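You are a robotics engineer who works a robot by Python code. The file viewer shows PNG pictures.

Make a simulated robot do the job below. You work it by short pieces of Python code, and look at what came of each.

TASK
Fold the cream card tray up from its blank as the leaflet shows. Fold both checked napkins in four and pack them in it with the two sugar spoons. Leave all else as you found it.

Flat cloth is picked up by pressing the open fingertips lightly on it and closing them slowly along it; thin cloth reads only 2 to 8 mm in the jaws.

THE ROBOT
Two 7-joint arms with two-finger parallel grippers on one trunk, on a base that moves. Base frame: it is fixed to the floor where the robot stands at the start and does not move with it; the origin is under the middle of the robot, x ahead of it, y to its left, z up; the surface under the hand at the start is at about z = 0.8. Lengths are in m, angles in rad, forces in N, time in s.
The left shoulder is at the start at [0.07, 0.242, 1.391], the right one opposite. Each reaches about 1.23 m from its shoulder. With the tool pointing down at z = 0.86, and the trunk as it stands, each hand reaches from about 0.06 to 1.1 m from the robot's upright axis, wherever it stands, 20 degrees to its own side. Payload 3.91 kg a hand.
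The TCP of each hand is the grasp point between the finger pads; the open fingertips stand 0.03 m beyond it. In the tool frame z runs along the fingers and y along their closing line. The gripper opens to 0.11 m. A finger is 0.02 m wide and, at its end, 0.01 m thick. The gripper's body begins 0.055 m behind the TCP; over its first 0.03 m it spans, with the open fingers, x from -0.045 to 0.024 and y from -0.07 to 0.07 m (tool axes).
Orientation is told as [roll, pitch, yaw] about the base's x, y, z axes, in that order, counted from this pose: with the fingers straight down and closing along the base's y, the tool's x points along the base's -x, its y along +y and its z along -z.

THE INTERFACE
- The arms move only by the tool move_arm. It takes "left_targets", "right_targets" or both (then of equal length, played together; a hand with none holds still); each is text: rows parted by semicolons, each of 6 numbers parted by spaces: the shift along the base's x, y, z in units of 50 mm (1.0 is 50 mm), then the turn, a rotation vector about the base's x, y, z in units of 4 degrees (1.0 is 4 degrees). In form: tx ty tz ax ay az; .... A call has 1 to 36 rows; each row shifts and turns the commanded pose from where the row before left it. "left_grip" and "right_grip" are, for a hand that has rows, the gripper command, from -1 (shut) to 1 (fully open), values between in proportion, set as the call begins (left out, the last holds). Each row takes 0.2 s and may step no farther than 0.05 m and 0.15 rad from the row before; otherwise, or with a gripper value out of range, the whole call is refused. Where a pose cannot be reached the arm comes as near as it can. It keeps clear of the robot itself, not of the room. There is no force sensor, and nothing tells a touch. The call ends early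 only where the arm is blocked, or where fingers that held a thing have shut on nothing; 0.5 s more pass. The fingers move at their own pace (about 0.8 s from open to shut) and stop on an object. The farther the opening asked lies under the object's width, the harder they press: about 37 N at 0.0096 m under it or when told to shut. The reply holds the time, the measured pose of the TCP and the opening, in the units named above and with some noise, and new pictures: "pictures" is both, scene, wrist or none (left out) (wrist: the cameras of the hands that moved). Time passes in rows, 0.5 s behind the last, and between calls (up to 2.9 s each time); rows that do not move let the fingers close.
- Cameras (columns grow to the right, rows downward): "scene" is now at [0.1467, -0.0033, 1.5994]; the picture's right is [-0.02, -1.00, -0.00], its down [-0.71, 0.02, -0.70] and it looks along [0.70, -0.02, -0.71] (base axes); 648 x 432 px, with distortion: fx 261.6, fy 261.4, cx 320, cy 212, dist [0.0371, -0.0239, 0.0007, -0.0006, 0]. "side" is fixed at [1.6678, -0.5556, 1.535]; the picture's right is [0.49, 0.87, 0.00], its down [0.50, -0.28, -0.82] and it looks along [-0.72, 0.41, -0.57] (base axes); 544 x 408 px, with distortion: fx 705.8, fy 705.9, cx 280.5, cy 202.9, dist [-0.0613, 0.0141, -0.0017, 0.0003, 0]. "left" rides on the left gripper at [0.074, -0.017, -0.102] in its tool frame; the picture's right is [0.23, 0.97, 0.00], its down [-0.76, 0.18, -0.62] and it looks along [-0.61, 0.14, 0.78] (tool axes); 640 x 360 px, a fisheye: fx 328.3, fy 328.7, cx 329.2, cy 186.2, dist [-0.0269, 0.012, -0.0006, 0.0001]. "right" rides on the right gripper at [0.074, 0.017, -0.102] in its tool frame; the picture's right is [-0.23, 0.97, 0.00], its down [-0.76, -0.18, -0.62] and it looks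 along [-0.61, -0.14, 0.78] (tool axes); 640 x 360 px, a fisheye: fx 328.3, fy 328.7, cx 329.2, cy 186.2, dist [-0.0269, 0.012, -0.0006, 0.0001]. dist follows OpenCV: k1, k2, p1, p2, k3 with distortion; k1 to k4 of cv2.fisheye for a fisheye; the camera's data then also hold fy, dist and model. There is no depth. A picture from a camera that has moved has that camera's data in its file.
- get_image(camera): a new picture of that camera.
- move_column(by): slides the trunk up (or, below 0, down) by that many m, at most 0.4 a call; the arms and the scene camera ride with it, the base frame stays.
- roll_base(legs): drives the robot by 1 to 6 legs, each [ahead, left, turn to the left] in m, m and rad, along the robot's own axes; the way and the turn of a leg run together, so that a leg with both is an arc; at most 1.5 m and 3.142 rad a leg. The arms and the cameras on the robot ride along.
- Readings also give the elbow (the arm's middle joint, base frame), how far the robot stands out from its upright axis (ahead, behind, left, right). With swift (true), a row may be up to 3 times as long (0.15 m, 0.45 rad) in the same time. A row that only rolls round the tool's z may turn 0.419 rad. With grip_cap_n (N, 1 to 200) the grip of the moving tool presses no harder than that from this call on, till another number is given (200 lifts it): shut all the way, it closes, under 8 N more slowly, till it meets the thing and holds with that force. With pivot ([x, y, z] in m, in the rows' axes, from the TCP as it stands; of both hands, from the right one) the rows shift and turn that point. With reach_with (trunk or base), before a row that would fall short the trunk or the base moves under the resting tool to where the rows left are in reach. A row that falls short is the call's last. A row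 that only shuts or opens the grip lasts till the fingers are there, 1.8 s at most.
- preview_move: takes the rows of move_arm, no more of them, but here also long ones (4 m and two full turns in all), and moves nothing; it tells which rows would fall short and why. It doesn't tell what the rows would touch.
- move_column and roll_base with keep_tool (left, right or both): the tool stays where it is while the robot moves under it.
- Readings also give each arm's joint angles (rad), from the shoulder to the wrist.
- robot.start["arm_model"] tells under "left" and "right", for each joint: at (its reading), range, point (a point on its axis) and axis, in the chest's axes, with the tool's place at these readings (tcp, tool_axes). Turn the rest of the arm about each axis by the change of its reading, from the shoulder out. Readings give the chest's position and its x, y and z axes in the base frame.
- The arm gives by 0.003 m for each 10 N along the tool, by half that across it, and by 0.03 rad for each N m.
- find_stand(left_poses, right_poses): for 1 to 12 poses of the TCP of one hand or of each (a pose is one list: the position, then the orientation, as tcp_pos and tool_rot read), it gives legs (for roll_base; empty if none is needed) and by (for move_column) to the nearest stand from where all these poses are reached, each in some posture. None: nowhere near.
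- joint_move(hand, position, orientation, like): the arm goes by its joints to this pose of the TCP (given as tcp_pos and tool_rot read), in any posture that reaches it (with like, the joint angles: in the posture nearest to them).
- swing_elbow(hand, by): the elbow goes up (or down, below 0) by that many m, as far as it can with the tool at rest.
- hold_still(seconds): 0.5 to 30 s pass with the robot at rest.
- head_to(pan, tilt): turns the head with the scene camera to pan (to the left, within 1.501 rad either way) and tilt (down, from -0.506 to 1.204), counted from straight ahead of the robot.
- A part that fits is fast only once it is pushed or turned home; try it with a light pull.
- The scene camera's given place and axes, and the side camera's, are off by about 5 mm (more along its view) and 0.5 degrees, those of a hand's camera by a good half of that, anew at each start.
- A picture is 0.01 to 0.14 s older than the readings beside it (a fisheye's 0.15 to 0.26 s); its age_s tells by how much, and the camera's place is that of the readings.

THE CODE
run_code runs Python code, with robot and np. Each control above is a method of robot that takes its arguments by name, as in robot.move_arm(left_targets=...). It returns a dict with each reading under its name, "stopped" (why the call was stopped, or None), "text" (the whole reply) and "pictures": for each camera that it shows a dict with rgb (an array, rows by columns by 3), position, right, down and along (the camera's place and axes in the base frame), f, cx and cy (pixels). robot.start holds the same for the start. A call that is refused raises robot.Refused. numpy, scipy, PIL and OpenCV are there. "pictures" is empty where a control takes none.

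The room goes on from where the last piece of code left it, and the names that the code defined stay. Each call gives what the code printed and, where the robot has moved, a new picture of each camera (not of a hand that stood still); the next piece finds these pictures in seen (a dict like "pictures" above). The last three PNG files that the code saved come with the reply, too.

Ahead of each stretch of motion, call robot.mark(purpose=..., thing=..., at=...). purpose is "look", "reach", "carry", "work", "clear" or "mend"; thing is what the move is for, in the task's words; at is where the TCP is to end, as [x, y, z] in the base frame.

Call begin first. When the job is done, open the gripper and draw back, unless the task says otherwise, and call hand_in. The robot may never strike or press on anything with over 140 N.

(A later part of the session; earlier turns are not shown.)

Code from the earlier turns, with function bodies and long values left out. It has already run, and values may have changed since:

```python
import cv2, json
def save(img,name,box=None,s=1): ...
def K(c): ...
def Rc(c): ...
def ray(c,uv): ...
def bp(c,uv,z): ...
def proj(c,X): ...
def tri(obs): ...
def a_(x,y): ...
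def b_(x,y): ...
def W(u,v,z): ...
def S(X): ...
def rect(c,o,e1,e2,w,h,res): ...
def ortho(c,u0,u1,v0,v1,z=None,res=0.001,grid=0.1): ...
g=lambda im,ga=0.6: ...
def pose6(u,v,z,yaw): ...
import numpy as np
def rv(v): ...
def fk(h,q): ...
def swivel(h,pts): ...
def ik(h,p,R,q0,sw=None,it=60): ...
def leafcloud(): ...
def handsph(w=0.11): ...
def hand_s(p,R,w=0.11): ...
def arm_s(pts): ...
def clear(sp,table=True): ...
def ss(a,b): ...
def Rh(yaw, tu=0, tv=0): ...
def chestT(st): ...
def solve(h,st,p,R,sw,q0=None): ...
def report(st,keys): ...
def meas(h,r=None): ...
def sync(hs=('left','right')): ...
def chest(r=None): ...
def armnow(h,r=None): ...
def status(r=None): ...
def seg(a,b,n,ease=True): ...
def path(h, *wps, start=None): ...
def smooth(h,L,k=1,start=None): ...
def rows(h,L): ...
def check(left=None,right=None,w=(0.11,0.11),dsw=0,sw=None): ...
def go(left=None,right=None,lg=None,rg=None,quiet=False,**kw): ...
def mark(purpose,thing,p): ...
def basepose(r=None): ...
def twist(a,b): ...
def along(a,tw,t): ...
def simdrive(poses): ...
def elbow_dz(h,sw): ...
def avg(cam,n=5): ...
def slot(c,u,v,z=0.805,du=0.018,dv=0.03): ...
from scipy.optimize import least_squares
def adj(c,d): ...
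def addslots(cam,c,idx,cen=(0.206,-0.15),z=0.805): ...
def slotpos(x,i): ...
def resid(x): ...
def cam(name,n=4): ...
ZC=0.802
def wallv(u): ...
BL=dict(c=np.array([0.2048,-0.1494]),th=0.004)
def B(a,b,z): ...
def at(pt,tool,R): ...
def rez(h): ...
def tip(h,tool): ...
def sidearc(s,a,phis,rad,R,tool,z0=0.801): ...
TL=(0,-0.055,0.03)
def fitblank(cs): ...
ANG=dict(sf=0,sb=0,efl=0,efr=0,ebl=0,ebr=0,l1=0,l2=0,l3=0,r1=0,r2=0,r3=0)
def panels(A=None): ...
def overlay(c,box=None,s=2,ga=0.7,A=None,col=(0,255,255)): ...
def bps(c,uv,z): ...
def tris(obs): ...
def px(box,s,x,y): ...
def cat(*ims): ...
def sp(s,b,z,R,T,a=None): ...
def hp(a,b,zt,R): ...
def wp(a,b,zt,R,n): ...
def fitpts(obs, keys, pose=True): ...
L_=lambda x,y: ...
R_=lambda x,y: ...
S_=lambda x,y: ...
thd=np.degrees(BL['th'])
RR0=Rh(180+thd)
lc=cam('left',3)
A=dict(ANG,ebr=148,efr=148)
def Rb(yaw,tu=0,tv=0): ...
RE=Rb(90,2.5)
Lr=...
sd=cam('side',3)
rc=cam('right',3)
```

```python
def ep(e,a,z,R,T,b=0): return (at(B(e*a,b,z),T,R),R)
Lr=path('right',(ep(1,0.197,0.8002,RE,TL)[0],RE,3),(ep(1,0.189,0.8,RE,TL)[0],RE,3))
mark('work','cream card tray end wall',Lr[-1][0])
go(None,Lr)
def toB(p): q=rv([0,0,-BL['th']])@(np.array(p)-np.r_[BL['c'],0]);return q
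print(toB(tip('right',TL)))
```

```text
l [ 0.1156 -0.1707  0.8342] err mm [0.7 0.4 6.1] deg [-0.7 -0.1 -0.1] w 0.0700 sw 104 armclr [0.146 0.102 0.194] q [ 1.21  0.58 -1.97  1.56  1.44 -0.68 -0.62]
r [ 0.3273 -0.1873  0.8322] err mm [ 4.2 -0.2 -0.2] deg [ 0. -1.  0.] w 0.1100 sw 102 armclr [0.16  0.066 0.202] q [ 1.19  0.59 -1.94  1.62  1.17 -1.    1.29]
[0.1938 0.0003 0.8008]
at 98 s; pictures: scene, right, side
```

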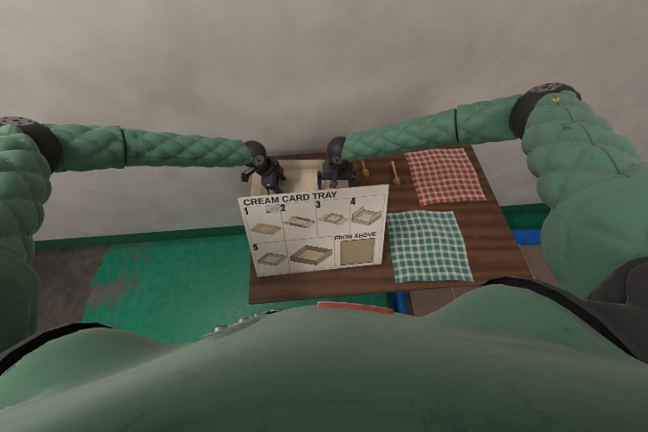

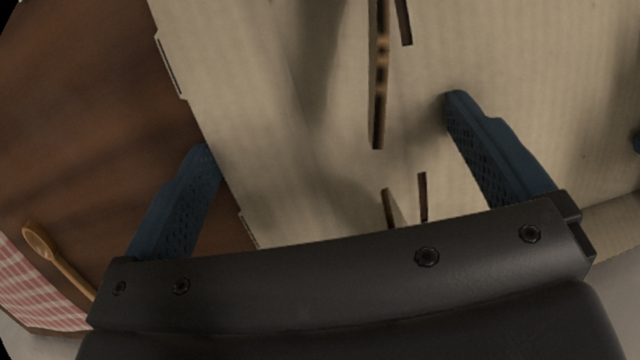

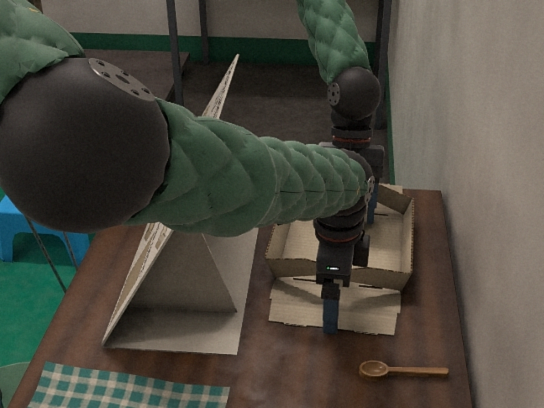

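```python
def earc(e,phis,rad,R,T,a0=0.1525,z0=0.8015):
    return [ep(e,a0+rd*np.cos(np.radians(ph)),z0+rd*np.sin(np.radians(ph)),R,T) for ph,rd in zip(phis,np.broadcast_to(rad,len(phis)))]
Lr=earc(1,[5,16,30,45,60,72],[0.036,0.036,0.036,0.0365,0.037,0.0375],RE,TL)
mark('work','cream card tray end wall',Lr[-1][0])
go(None,Lr)
print(toB(tip('right',TL)))
sd=cam('side',2);rc=cam('right',2);A=dict(ANG,r3=70)
save(cat(overlay(rc,(0,0,640,250),1.4,A=A),overlay(sd,(250,160,450,350),2.5,A=A)),'b.png')
```

```text
l [ 0.1136 -0.1701  0.8343] err mm [-1.3  1.   6.2] deg [-0.7  0.1 -0.3] w 0.0700 sw 104 armclr [0.146 0.102 0.194] q [ 1.21  0.58 -1.98  1.56  1.44 -0.68 -0.62]
r [ 0.3013 -0.1844  0.8721] err mm [3.  0.4 2.6] deg [-0.1 -1.8  0. ] w 0.1100 sw 101 armclr [0.157 0.088 0.241] q [ 1.23  0.57 -1.93  1.66  1.19 -1.07  1.33]
[0.1681 0.0008 0.8414]
at 99 s; pictures: scene, right, side, b.png
```

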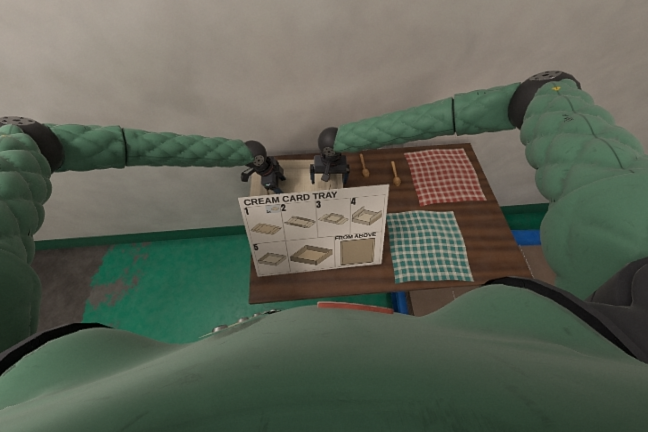

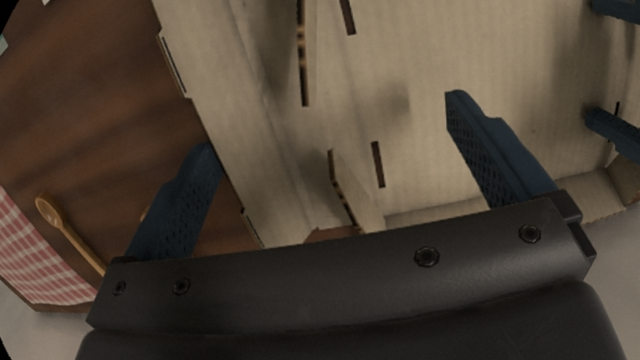

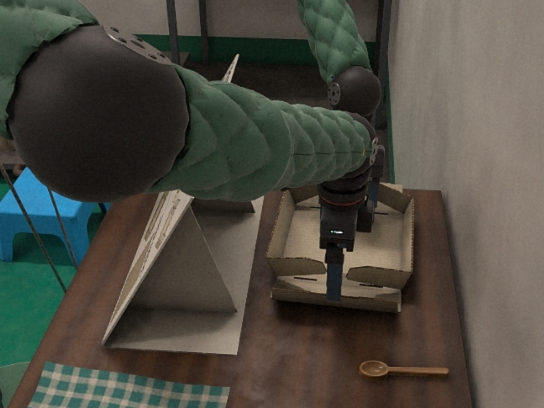

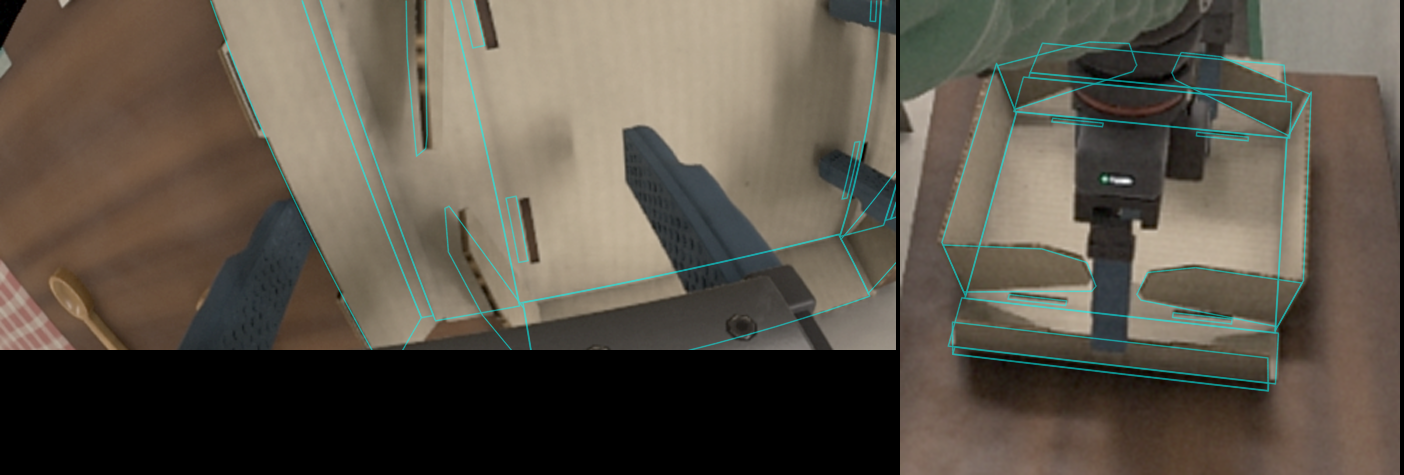

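```python
Lr=[ep(1,0.173,0.836,RE,TL),ep(1,0.184,0.833,RE,TL),ep(1,0.196,0.84,RE,TL),ep(1,0.203,0.856,RE,TL)]
RV=Rb(90)
Lr+=smooth('right',path('right',wp(0.165,0,0.868,RV,2),wp(0.215,0,0.868,RV,3),start=Lr[-1]),start=Lr[-1])
mark('reach','cream card tray end wall',Lr[-1][0])
go(None,Lr)
sd=cam('side',3);rc=cam('right',3);lc=cam('left',3)
BL['c']=BL['c']+[-0.003,0.0003]
fitblank([(lc,[]),(rc,[2,3]),(sd,[2,3])])
ANG.update(r3=25)
save(cat(overlay(rc,(0,0,640,250),1.4),overlay(sd,(250,160,450,350),2.5)),'b.png')
```

```text
l [ 0.1137 -0.1701  0.8342] err mm [-1.1  1.   6.1] deg [-0.7  0.1 -0.3] w 0.0700 sw 104 armclr [0.146 0.102 0.194] q [ 1.21  0.58 -1.98  1.56  1.44 -0.68 -0.62]
r [ 0.4023 -0.1946  0.8974] err mm [-0.1 -0.1 -0.6] deg [ 0.2 -0.   0.1] w 0.1098 sw 104 armclr [0.167 0.095 0.267] q [ 1.28  0.74 -1.95  1.76  1.2  -1.06  1.25]
2 [ 0.288  -0.1214] [0.024  0.0495] False
code20:19: RuntimeWarning: divide by zero encountered in divide
  bg=np.percentile(im,70);d=np.clip((bg-im)/bg,0,1);m=(d>0.5*d.max()).astype(np.uint8)
code20:19: RuntimeWarning: invalid value encountered in divide
  bg=np.percentile(im,70);d=np.clip((bg-im)/bg,0,1);m=(d>0.5*d.max()).astype(np.uint8)
Traceback (most recent call last):
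  File "code50", line 9, in <module>
    fitblank([(lc,[]),(rc,[2,3]),(sd,[2,3])])
    ~~~~~~~~^^^^^^^^^^^^^^^^^^^^^^^^^^^^^^^^^
  File "code26", line 8, in fitblank
    sx,sy=[(-1,1),(-1,-1),(1,1),(1,-1)][i];q=B(sx*0.0961,sy*0.051,ZC);pt,uv,sz=slot(c,q[0],q[1],ZC,du=0.012,dv=0.028)
                                                                               ~~~~^^^^^^^^^^^^^^^^^^^^^^^^^^^^^^^^^^
  File "code20", line 20, in slot
    n,lab,stt,cen=cv2.connectedComponentsWithStats(m);k=1+np.argmax(stt[1:,4]);mm=cv2.dilate((lab==k).astype(np.uint8),np.ones((7,7)))*np.clip(d-0.25*d.max(),0,1)
                                                          ~~~~~~~~~^^^^^^^^^^^
ValueError: attempt to get argmax of an empty sequence
at 101 s; pictures: scene, right, side
```

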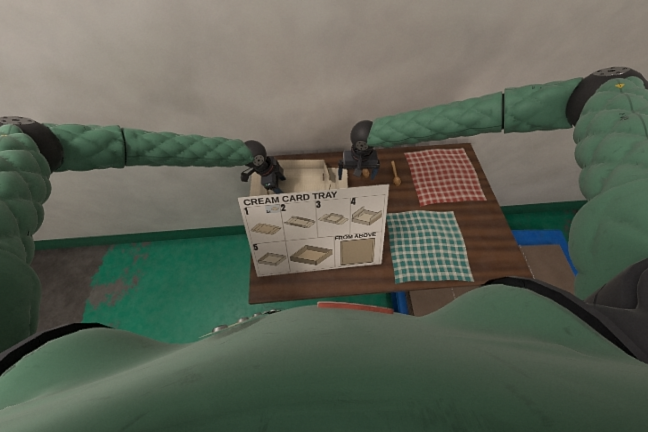

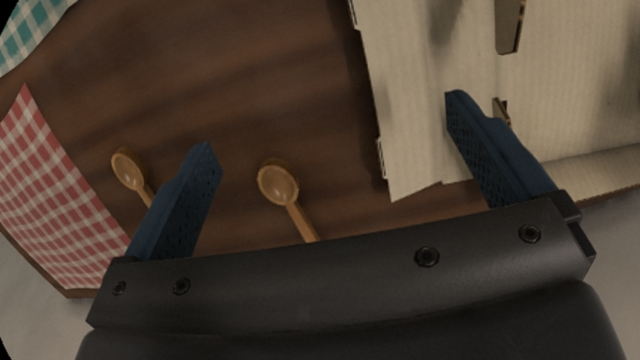

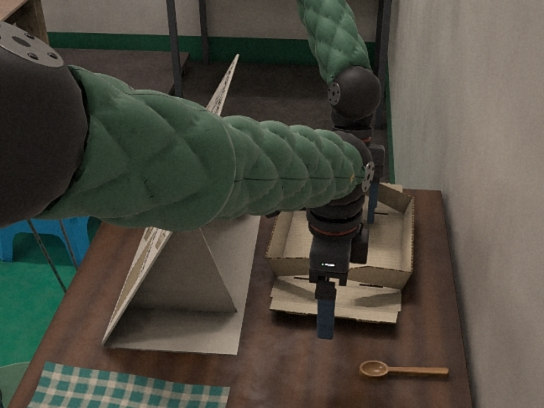

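```python
print(toB(tris([(rc,(392,201)),(sd,(396,323))])[0]),tris([(rc,(392,201)),(sd,(396,323))])[1])
ANG.update(r3=22,r2=4)
save(cat(overlay(rc,(300,0,640,250),2.5),overlay(sd,(250,220,450,350),3)),'b.png')
```

```text
[0.1895 0.092  0.8193] [0.0006 0.0006]
at 101 s; pictures: b.png
```

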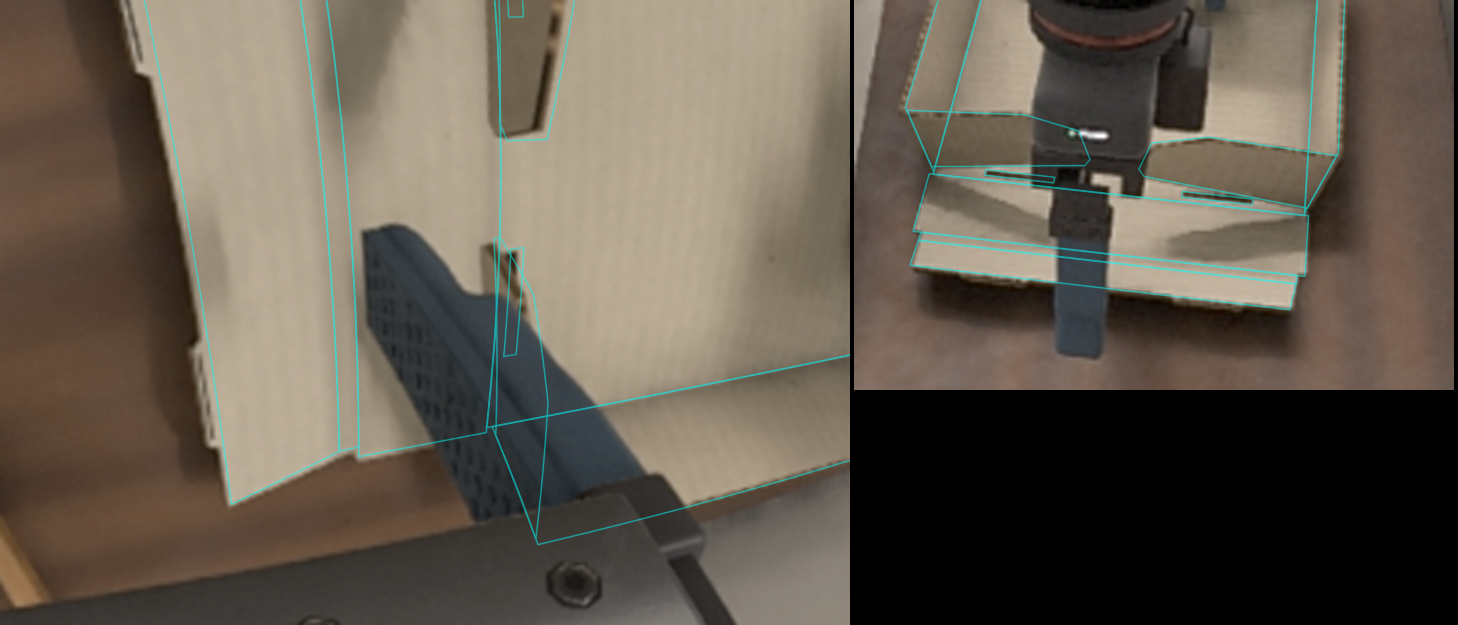

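```python
TI=(0,0.035,0.03)
Lr=smooth('right',path('right',(ep(1,0.199,0.84,RV,TI)[0],RV,3),(ep(1,0.198,0.804,RV,TI)[0],RV,3)))
Lr+=[ep(1,0.191,0.8035,RV,TI),ep(1,0.1865,0.805,RV,TI)]
Lr+=earc(1,[9,19,30,42,55,68,81,93,104],[0.082,0.079,0.076,0.073,0.070,0.068,0.066,0.065,0.064],RV,TI,a0=0.102,z0=0.8015)
check(None,Lr,w=(0.07,0.05))
mark('work','cream card tray end wall',Lr[-1][0])
go(None,Lr,rg=0.05)
print(toB(tip('right',TI)))
sd=cam('side',2);rc=cam('right',2);lc=cam('left',2);A=dict(ANG,r1=82,r2=20,r3=30,ebr=88,efr=88)
save(cat(overlay(rc,(100,0,640,250),1.6,A=A),overlay(sd,(250,160,450,350),2.5,A=A)),'b.png')
```

```text
l arm w/l/t [0.143 0.101 0.182] hand [ 0.102  0.111 -0.002] ikerr 0.0000 jmargin 0.59 (j3)
r arm w/l/t [0.149 0.077 0.198] hand [0.133 0.078 0.002] ikerr 0.0000 jmargin 0.58 (j3)
hand-hand 0.115
l [ 0.1137 -0.17    0.8342] err mm [-1.2  1.   6.1] deg [-0.7 -0.1 -0.3] w 0.0700 sw 104 armclr [0.147 0.102 0.194] q [ 1.21  0.58 -1.98  1.56  1.44 -0.68 -0.62]
r [ 0.3057 -0.1863  0.8955] err mm [-0.5 -0.8  1.9] deg [-0.1  0.3  0.3] w 0.0500 sw 101 armclr [0.159 0.099 0.263] q [ 1.26  0.59 -1.92  1.7   1.2  -1.1   1.34]
[ 0.0859 -0.001   0.8657]
at 105 s; pictures: scene, right, side, b.png
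```

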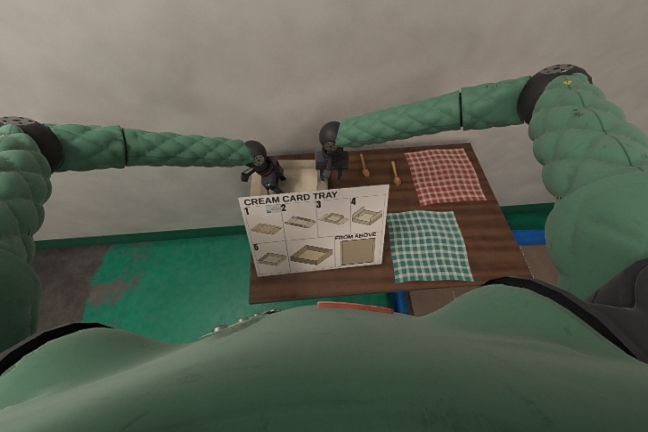

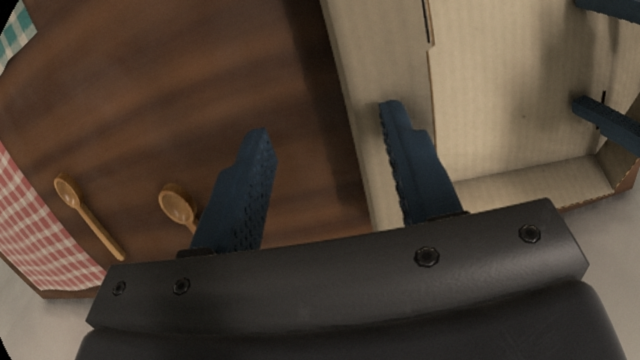

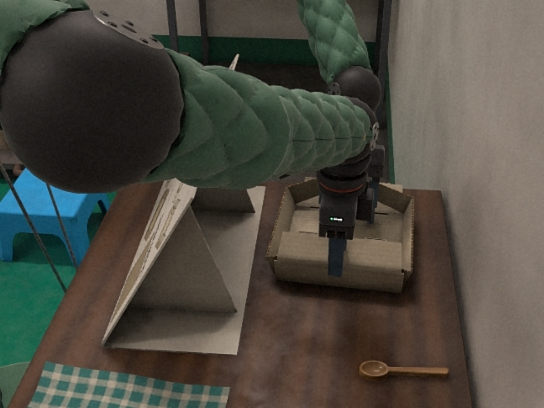

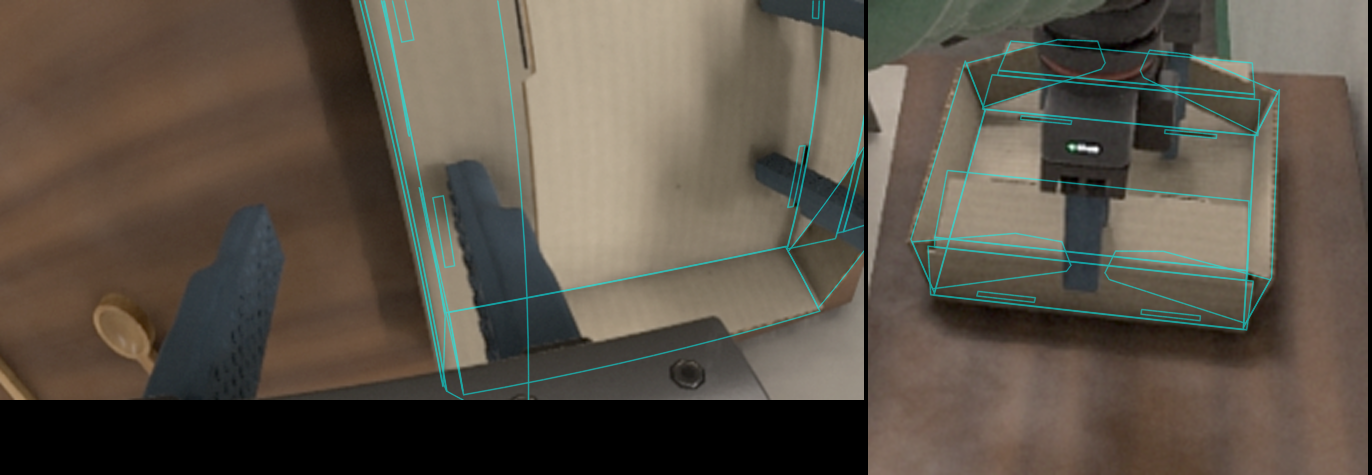

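```python
sd=cam('side',8);lc=cam('left',4);rc=cam('right',4)
save(g(sd['rgb'],0.6),'a.png',(260,215,425,305),8)
save(np.vstack([g(lc['rgb'][:250],0.7),g(rc['rgb'][:250],0.7)]),'b.png',None,1.6)
```

```text
at 105 s; pictures: a.png, b.png
```

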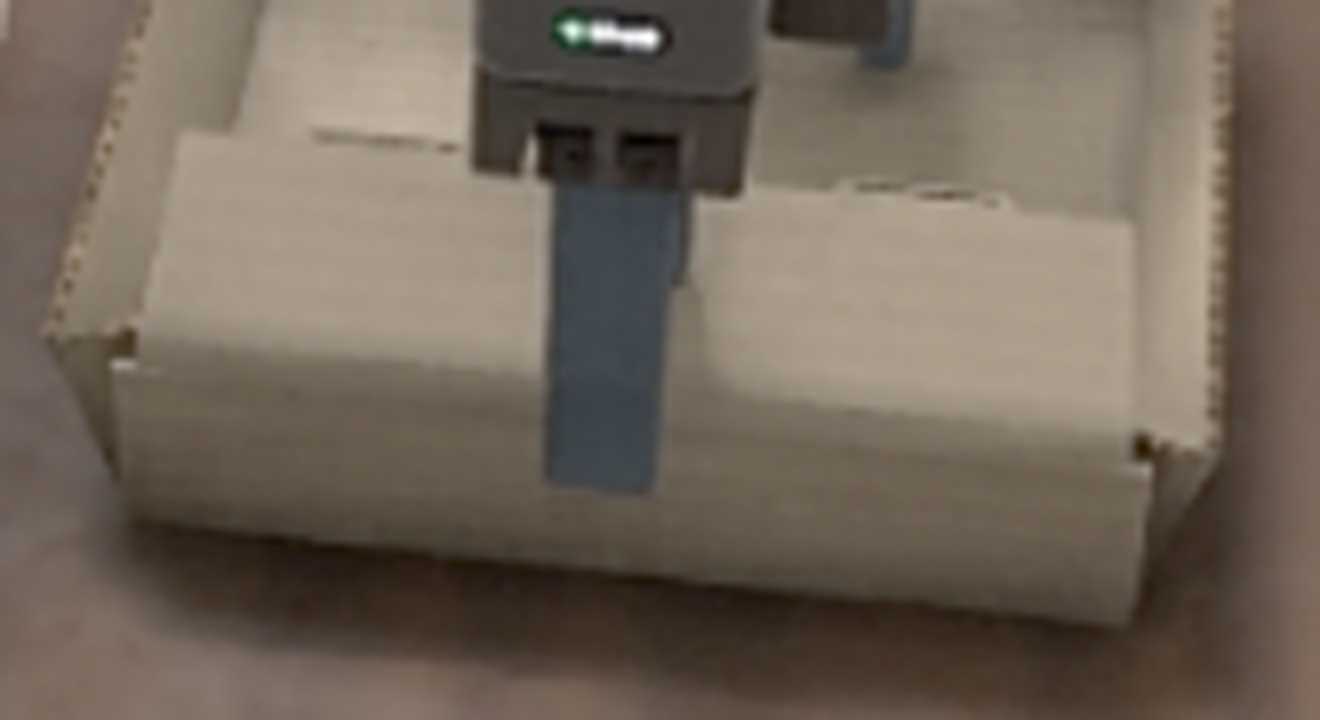

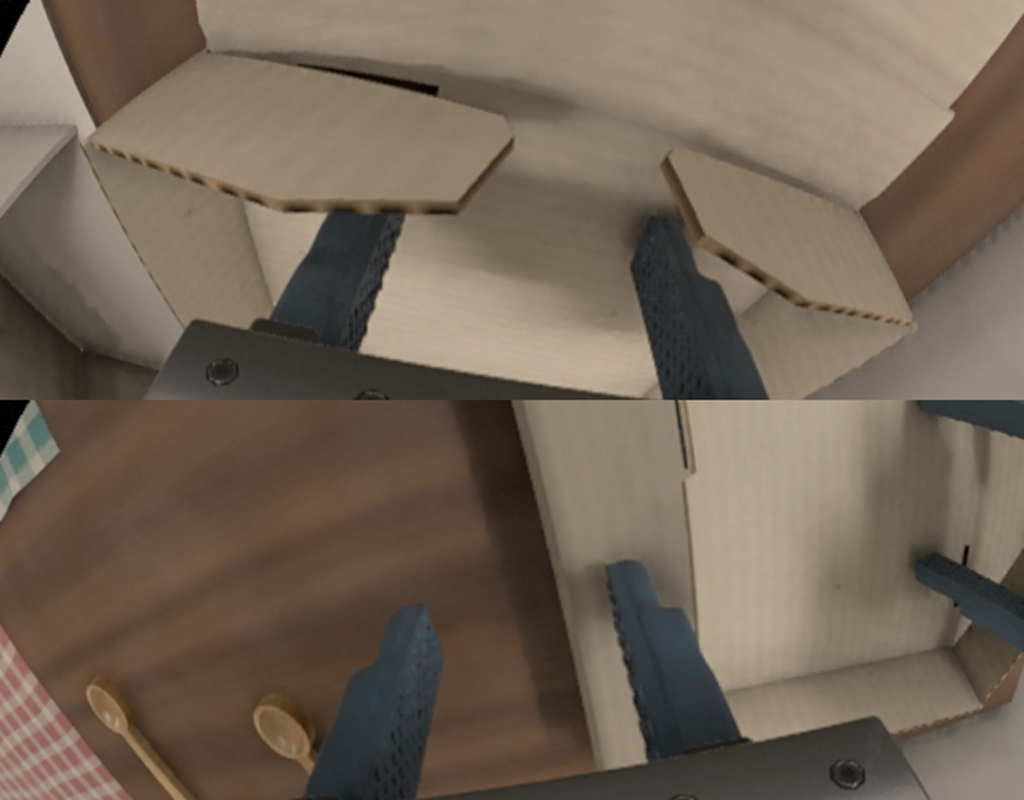

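```python
S_=lambda x,y:px((260,215),8,x,y)
ANG.update(r1=85,r2=15,r3=45,ebr=90,efr=90)
fitpts([(sd,'r3',3,S_(180,133)),(sd,'r3',2,S_(1134,222)),(sd,'r3',0,S_(143,338)),(sd,'r3',1,S_(1133,432)),(sd,'r1',3,S_(112,365)),(sd,'r1',2,S_(1152,465))],['r1','r2','r3'],pose=False)
save(cat(overlay(rc,(300,0,640,250),2.2),overlay(sd,(260,215,425,305),4)),'b.png')
print([toB(p) for p in panels()['r3'][[1,2]]])
```

```text
{'c': array([ 0.1853, -0.1742]), 'th': np.float64(-0.09313607707219593)} {'r1': np.float64(78.8), 'r2': np.float64(86.9), 'r3': np.float64(-20.7)} [ 0.2 -0.5  0.1  0.5 -0.9 -0.7 -0.1  0.8 -0.4 -1.  -0.   0.6]
[array([0.1044, 0.0935, 0.8473]), array([0.0708, 0.0905, 0.8708])]
at 105 s; pictures: b.png
```

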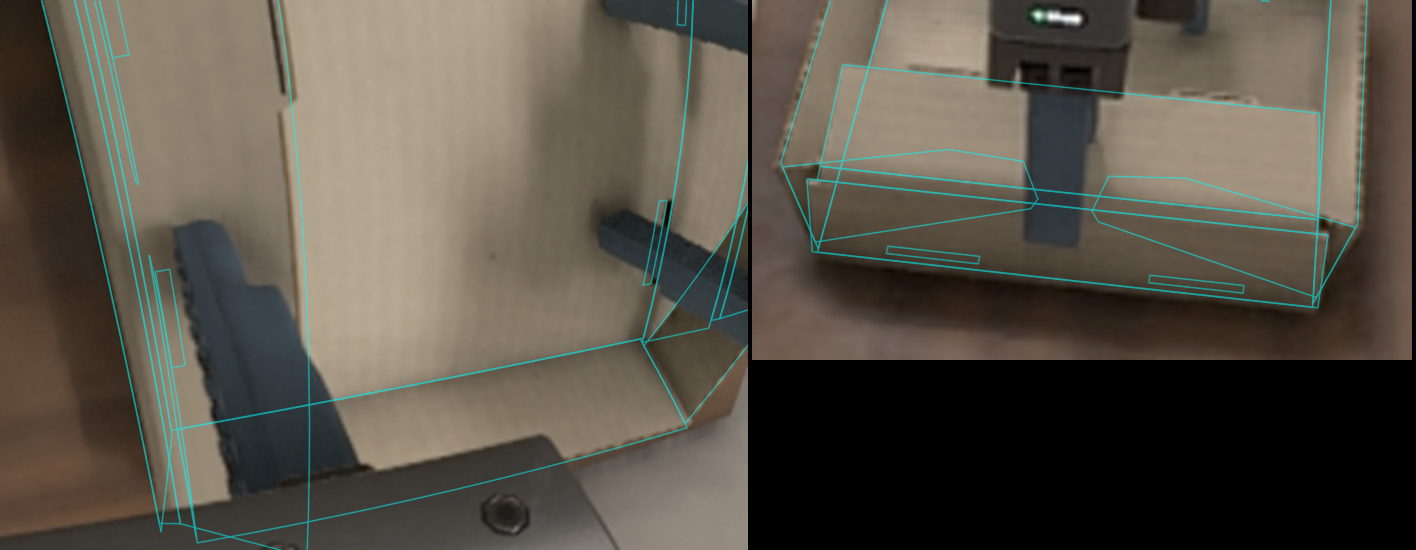

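```python
TI=(0,0.031,0.03)
Lr=[ep(1,a,z,RV,TI) for a,z in[(0.083,0.864),(0.077,0.863),(0.072,0.859),(0.069,0.853),(0.068,0.848),(0.068,0.845)]]
mark('work','cream card tray inner wall',Lr[-1][0])
go(None,Lr,rg=0.042)
print(toB(tip('right',TI)))
sd=cam('side',5);lc=cam('left',2);rc=cam('right',3)
save(cat(cv2.resize(g(sd['rgb'],0.6)[215:305,260:425],None,fx=5,fy=5,interpolation=cv2.INTER_CUBIC),cv2.resize(g(rc['rgb'],0.7)[:250,230:530],None,fx=1.8,fy=1.8,interpolation=cv2.INTER_CUBIC)),'a.png')
```

```text
l [ 0.1138 -0.1702  0.8343] err mm [-1.1  0.9  6.2] deg [-0.7  0.  -0.3] w 0.0696 sw 104 armclr [0.147 0.101 0.194] q [ 1.21  0.57 -1.97  1.55  1.45 -0.68 -0.63]
r [ 0.284  -0.184   0.8827] err mm [ 0.1 -0.6  7.7] deg [-0.2  0.6  0.4] w 0.0410 sw 100 armclr [0.155 0.095 0.251] q [ 1.24  0.55 -1.92  1.66  1.21 -1.09  1.34]
[ 0.0679 -0.0009  0.853 ]
at 107 s; pictures: scene, right, side, a.png
```

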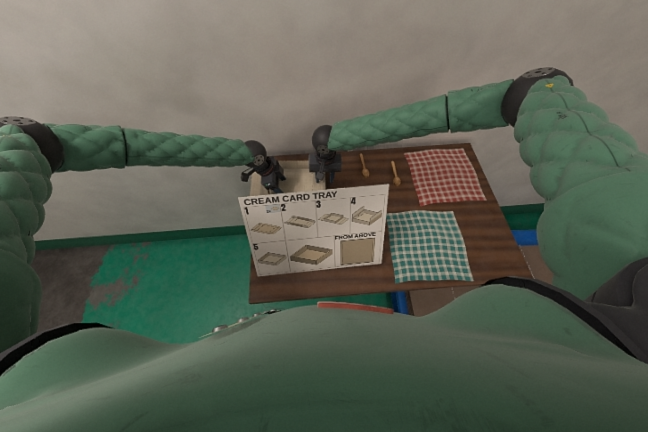

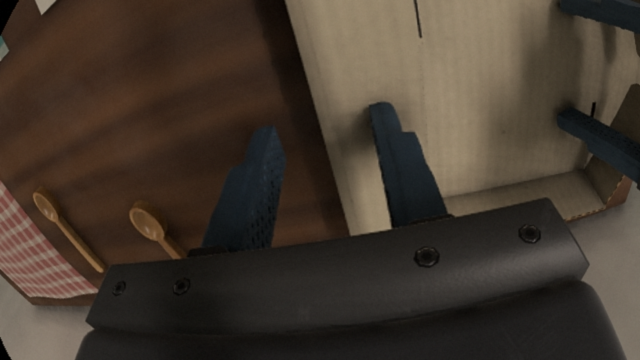

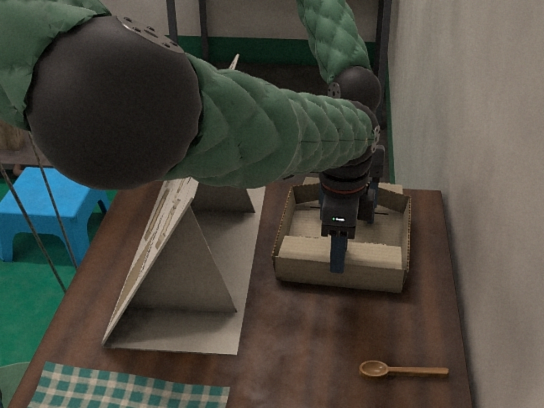

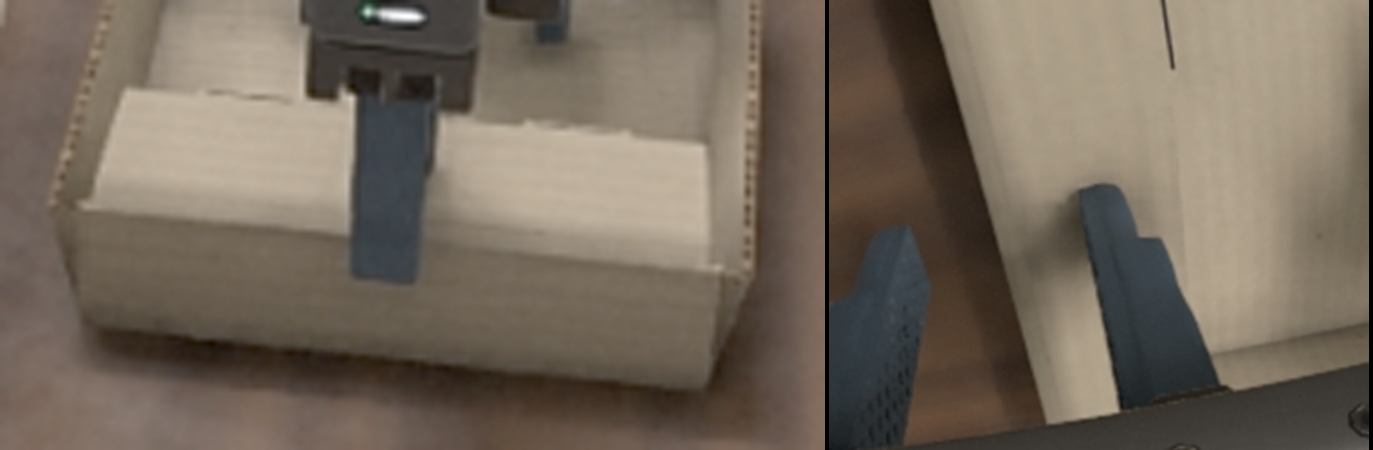

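```python
S_=lambda x,y:px((260,215),5,x,y)
# project profile points for trial angles
for th in (85,90,95,100):
    t=np.radians(th);o=[]
    for b in(-0.0975,0.0975):
        p=B(0.102+0.0445*np.cos(t)+0.001,b,0.801+0.0445*np.sin(t));o.append(np.round((proj(sd,W(*p))-[260,215]+.5)*5))
    e=[np.round(proj(rc,W(*B(0.102+0.0445*np.cos(t)+0.001,b,0.801+0.0445*np.sin(t))))) for b in(-0.04,0,0.04)]
    print(th,o,e)
print([np.round((proj(sd,W(*B(0.103,b,0.801)))-[260,215]+.5)*5) for b in(-0.0975,0.0975)])
# intersect rays with vertical planes b=const
def hitb(c,uv,b):
    d=ray(c,uv)[0];p=toB(S(c['position']));dd=toB(S(c['position']+d))-p;t=(b-p[1])/dd[1];return p+t*dd
def rayB(c,uv):
    d=ray(c,uv)[0];p=toB(S(c['position']));return p,toB(S(c['position']+d))-p
def tri2(c1,uv1,c2,uv2):
    # two rays hitting the same line parallel to b: intersect in the a-z plane
    p,d=rayB(c1,uv1);q,e=rayB(c2,uv2);t=np.linalg.solve([[d[0],-e[0]],[d[2],-e[2]]],[q[0]-p[0],q[2]-p[2]]);return p+t[0]*d,q+t[1]*e
R_=lambda x,y:px((230,0),1.8,x-829,y)
print('outer top',tri2(sd,S_(78,205),rc,R_(985,210)),tri2(sd,S_(725,268),rc,R_(985,210)))
print('inner tip',tri2(sd,S_(127,90),rc,R_(1182,200)),tri2(sd,S_(706,145),rc,R_(1182,200)))
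ANG.update(r1=95,r2=45,r3=35,sf=80,sb=81,ebr=100,efr=100)
save(cat(overlay(rc,(230,0,640,250),2),overlay(sd,(260,165,425,305),4)),'b.png');save(overlay(lc,(0,0,640,250),1.5),'a.png')
```

```text
85 [array([ 71., 217.]), array([720., 286.])] [array([284.,  51.]), array([308., 133.]), array([327., 198.])]
90 [array([ 73., 208.]), array([721., 277.])] [array([293.,  49.]), array([316., 131.]), array([335., 197.])]
95 [array([ 76., 201.]), array([721., 270.])] [array([303.,  47.]), array([325., 130.]), array([342., 195.])]
100 [array([ 78., 194.]), array([722., 263.])] [array([312.,  44.]), array([333., 127.]), array([349., 194.])]
[array([ 75., 319.]), array([707., 389.])]
outer top (array([ 0.1012, -0.0962,  0.8453]), array([ 0.1012, -0.0073,  0.8453])) (array([0.1009, 0.0986, 0.8474]), array([ 0.1009, -0.0083,  0.8474]))
inner tip (array([ 0.0541, -0.0892,  0.8546]), array([ 0.0541, -0.0051,  0.8546])) (array([0.0546, 0.0904, 0.8566]), array([ 0.0546, -0.0061,  0.8566]))
at 107 s; pictures: b.png, a.png
```

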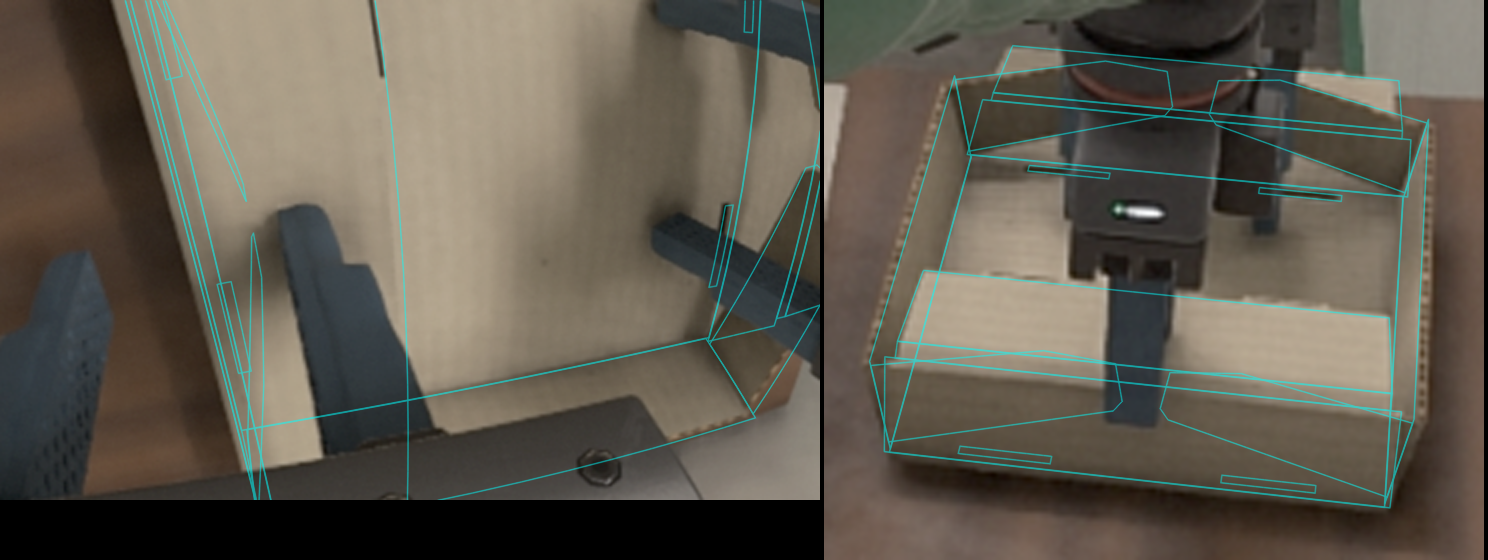

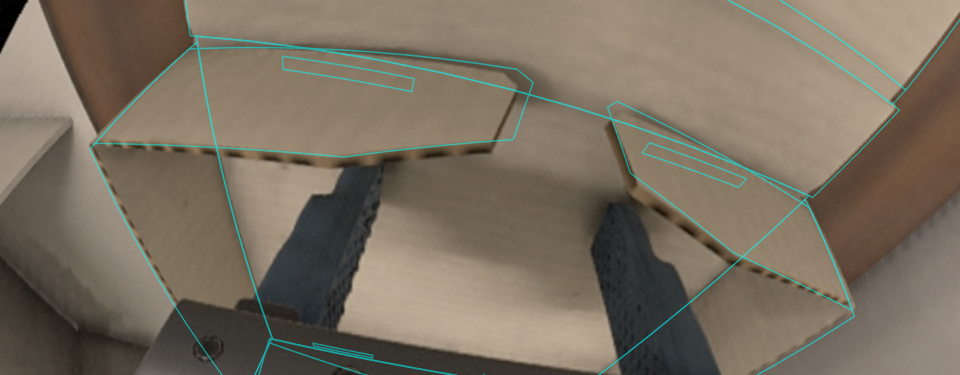

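```python
Lr=[ep(1,a,z,RV,TI) for a,z in[(0.071,0.846),(0.074,0.846),(0.076,0.845),(0.077,0.843),(0.077,0.842)]]
mark('work','cream card tray inner wall',Lr[-1][0])
go(None,Lr)
print(toB(tip('right',TI)))
def look2(box=(260,205,425,305),rb=(200,0,560,250),hand='right'):
    global sd,lc,rc
    sd=cam('side',4);lc=cam('left',2);rc=cam('right',2);c=rc if hand=='right' else lc
    save(cat(cv2.resize(g(sd['rgb'],0.6)[box[1]:box[3],box[0]:box[2]],None,fx=4.5,fy=4.5,interpolation=cv2.INTER_CUBIC),cv2.resize(g(c['rgb'],0.7)[rb[1]:rb[3],rb[0]:rb[2]],None,fx=1.8,fy=1.8,interpolation=cv2.INTER_CUBIC)),'a.png')
look2()
```

```text
l [ 0.1137 -0.1701  0.8342] err mm [-1.1  1.   6.1] deg [-0.7 -0.1 -0.3] w 0.0696 sw 104 armclr [0.146 0.102 0.194] q [ 1.21  0.58 -1.98  1.56  1.45 -0.68 -0.63]
r [ 0.2905 -0.1845  0.8757] err mm [-2.3 -0.3  3.7] deg [-0.1  0.4  0.4] w 0.0422 sw 100 armclr [0.156 0.091 0.244] q [ 1.24  0.56 -1.92  1.66  1.19 -1.08  1.34]
[ 0.0745 -0.0008  0.8459]
at 109 s; pictures: scene, right, side, a.png
```

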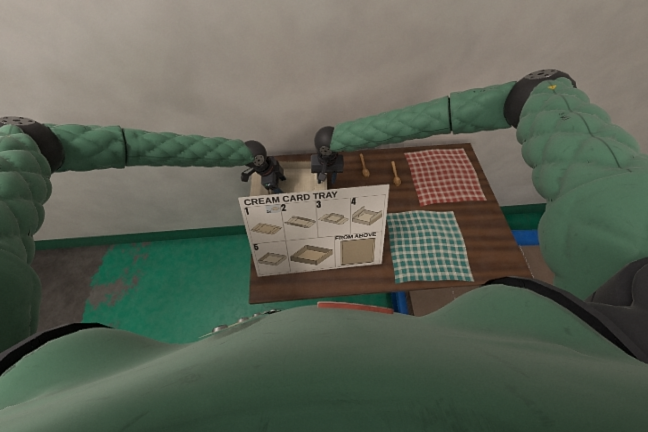

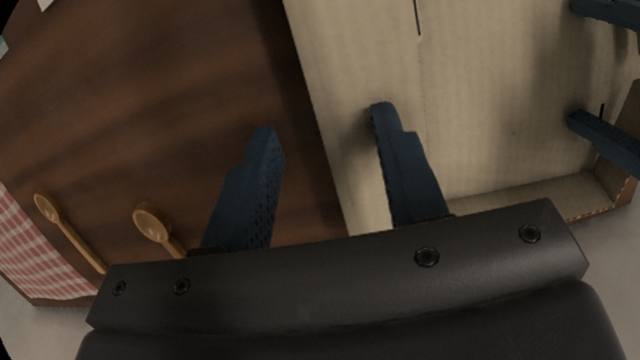

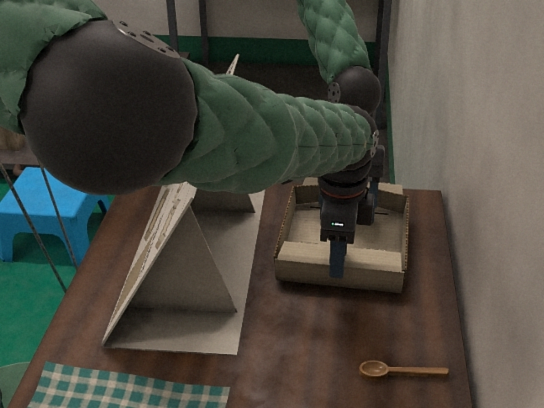

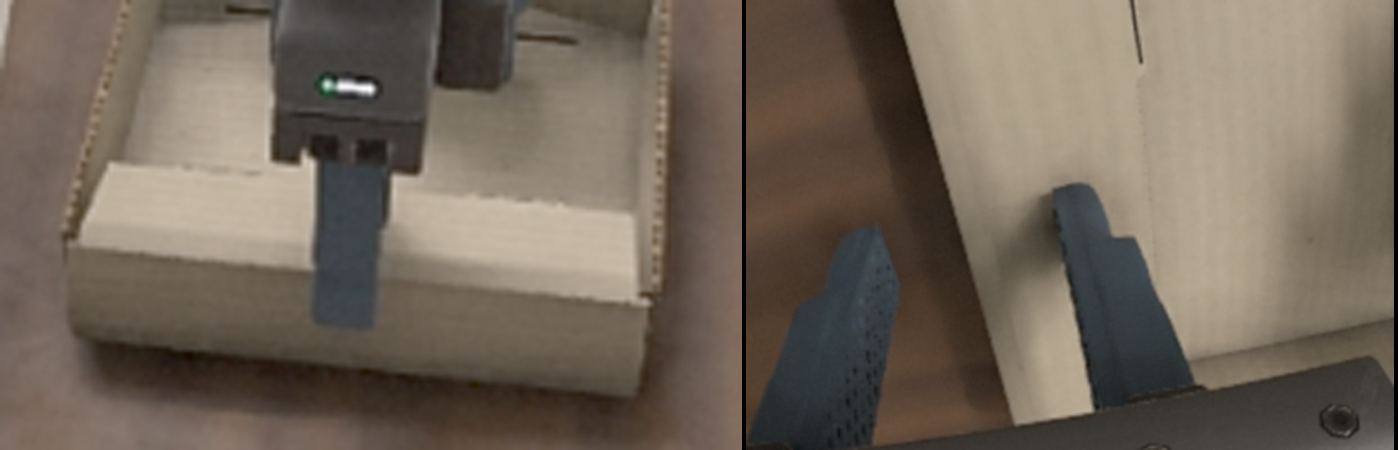

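```python
Lr=[ep(1,a,z,RV,TI) for a,z in[(0.0765,0.839),(0.076,0.835),(0.0755,0.831),(0.075,0.827),(0.075,0.823),(0.075,0.821)]]
mark('work','cream card tray inner wall',Lr[-1][0])
go(None,Lr)
print(toB(tip('right',TI)))
look2()
```

```text
l [ 0.1137 -0.1701  0.8342] err mm [-1.1  1.   6.1] deg [-0.7 -0.1 -0.3] w 0.0696 sw 104 armclr [0.146 0.102 0.194] q [ 1.21  0.58 -1.98  1.56  1.44 -0.68 -0.62]
r [ 0.2883 -0.1839  0.8537] err mm [-2.6  0.2  2.7] deg [0.  0.4 0.3] w 0.0424 sw 100 armclr [0.155 0.08  0.223] q [ 1.21  0.54 -1.92  1.62  1.18 -1.06  1.33]
[ 0.0722 -0.0002  0.8239]
at 110 s; pictures: scene, right, side, a.png
```

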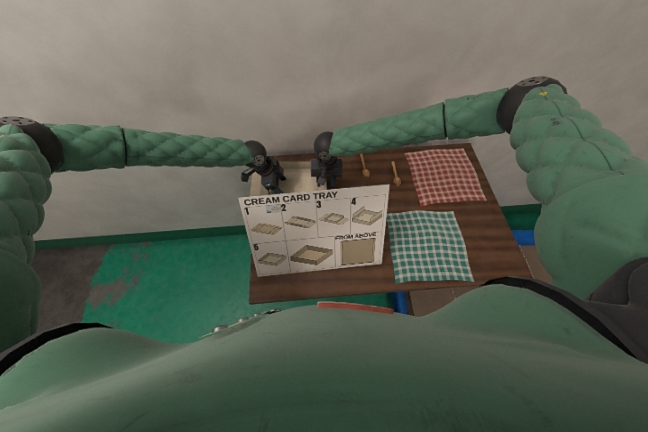

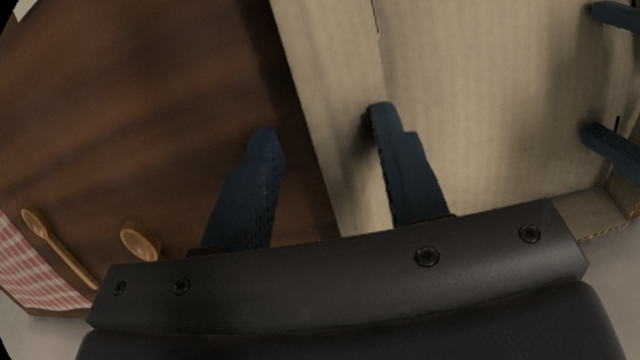

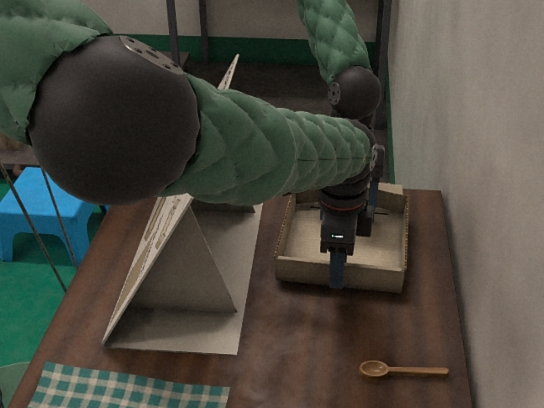

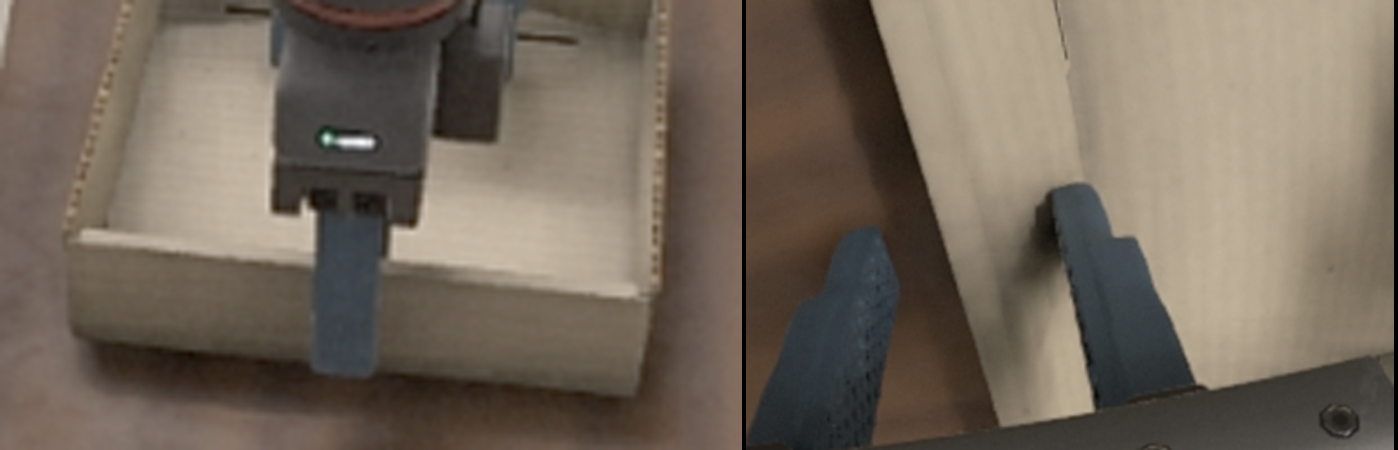

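```python
Lr=path('right',wp(0.100,0,0.819,RV,2),wp(0.0995,0,0.817,RV,2),wp(0.0995,0,0.817,RV,3))
mark('work','cream card tray inner wall',Lr[-1][0])
go(None,Lr,rg=0.0,grip_cap_n=15)
print(toB(tip('right',(0,0,0.03))))
look2()
```

```text
l [ 0.1147 -0.1701  0.8343] err mm [-0.2  1.   6.2] deg [-0.7 -0.3 -0.4] w 0.0698 sw 104 armclr [0.146 0.102 0.194] q [ 1.21  0.58 -1.97  1.56  1.45 -0.68 -0.63]
r [ 0.2822 -0.183   0.8486] err mm [-2.1  0.5  1.6] deg [0.  0.2 0.1] w 0.0208 sw 100 armclr [0.156 0.077 0.217] q [ 1.2   0.52 -1.92  1.61  1.18 -1.06  1.34]
[0.0973 0.0003 0.8186]
at 112 s; pictures: scene, right, side, a.png
```

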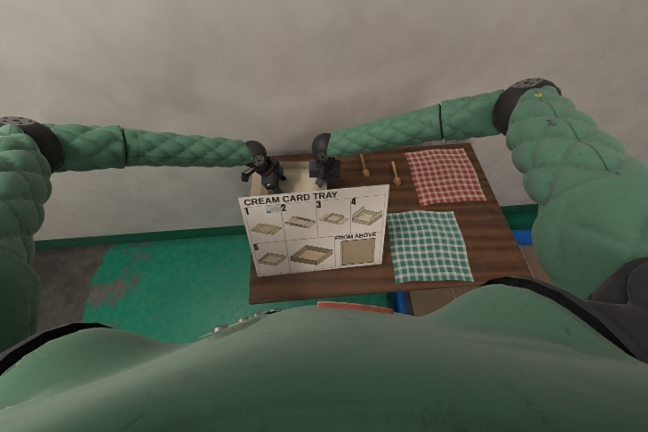

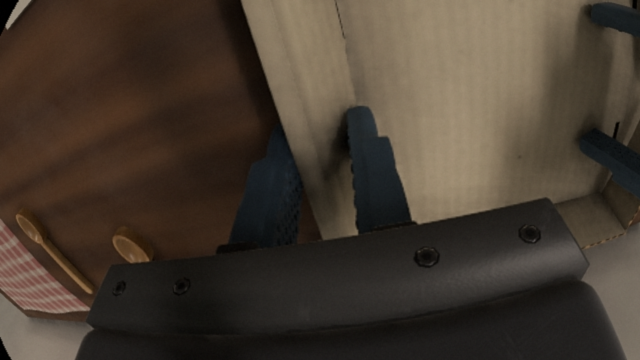

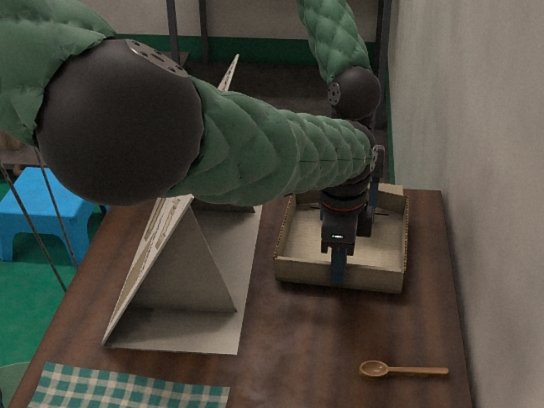

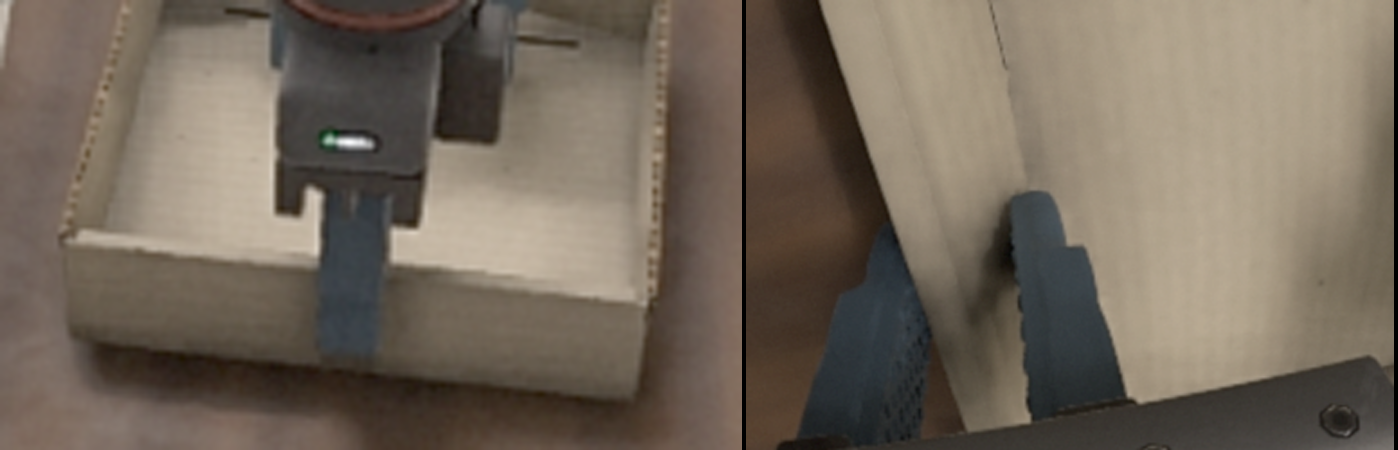

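```python
rc=cam('right',8);sd=cam('side',8)
im=rc['rgb'][0:200,220:420].astype(float);lo,hi=np.percentile(im[:,40:],[8,99.9])
save(np.clip((im-lo)/(hi-lo)*255,0,255).astype(np.uint8),'a.png',None,5)
save(g(sd['rgb'],0.6),'b.png',(268,245,415,298),8)
```

```text
at 112 s; pictures: a.png, b.png
```

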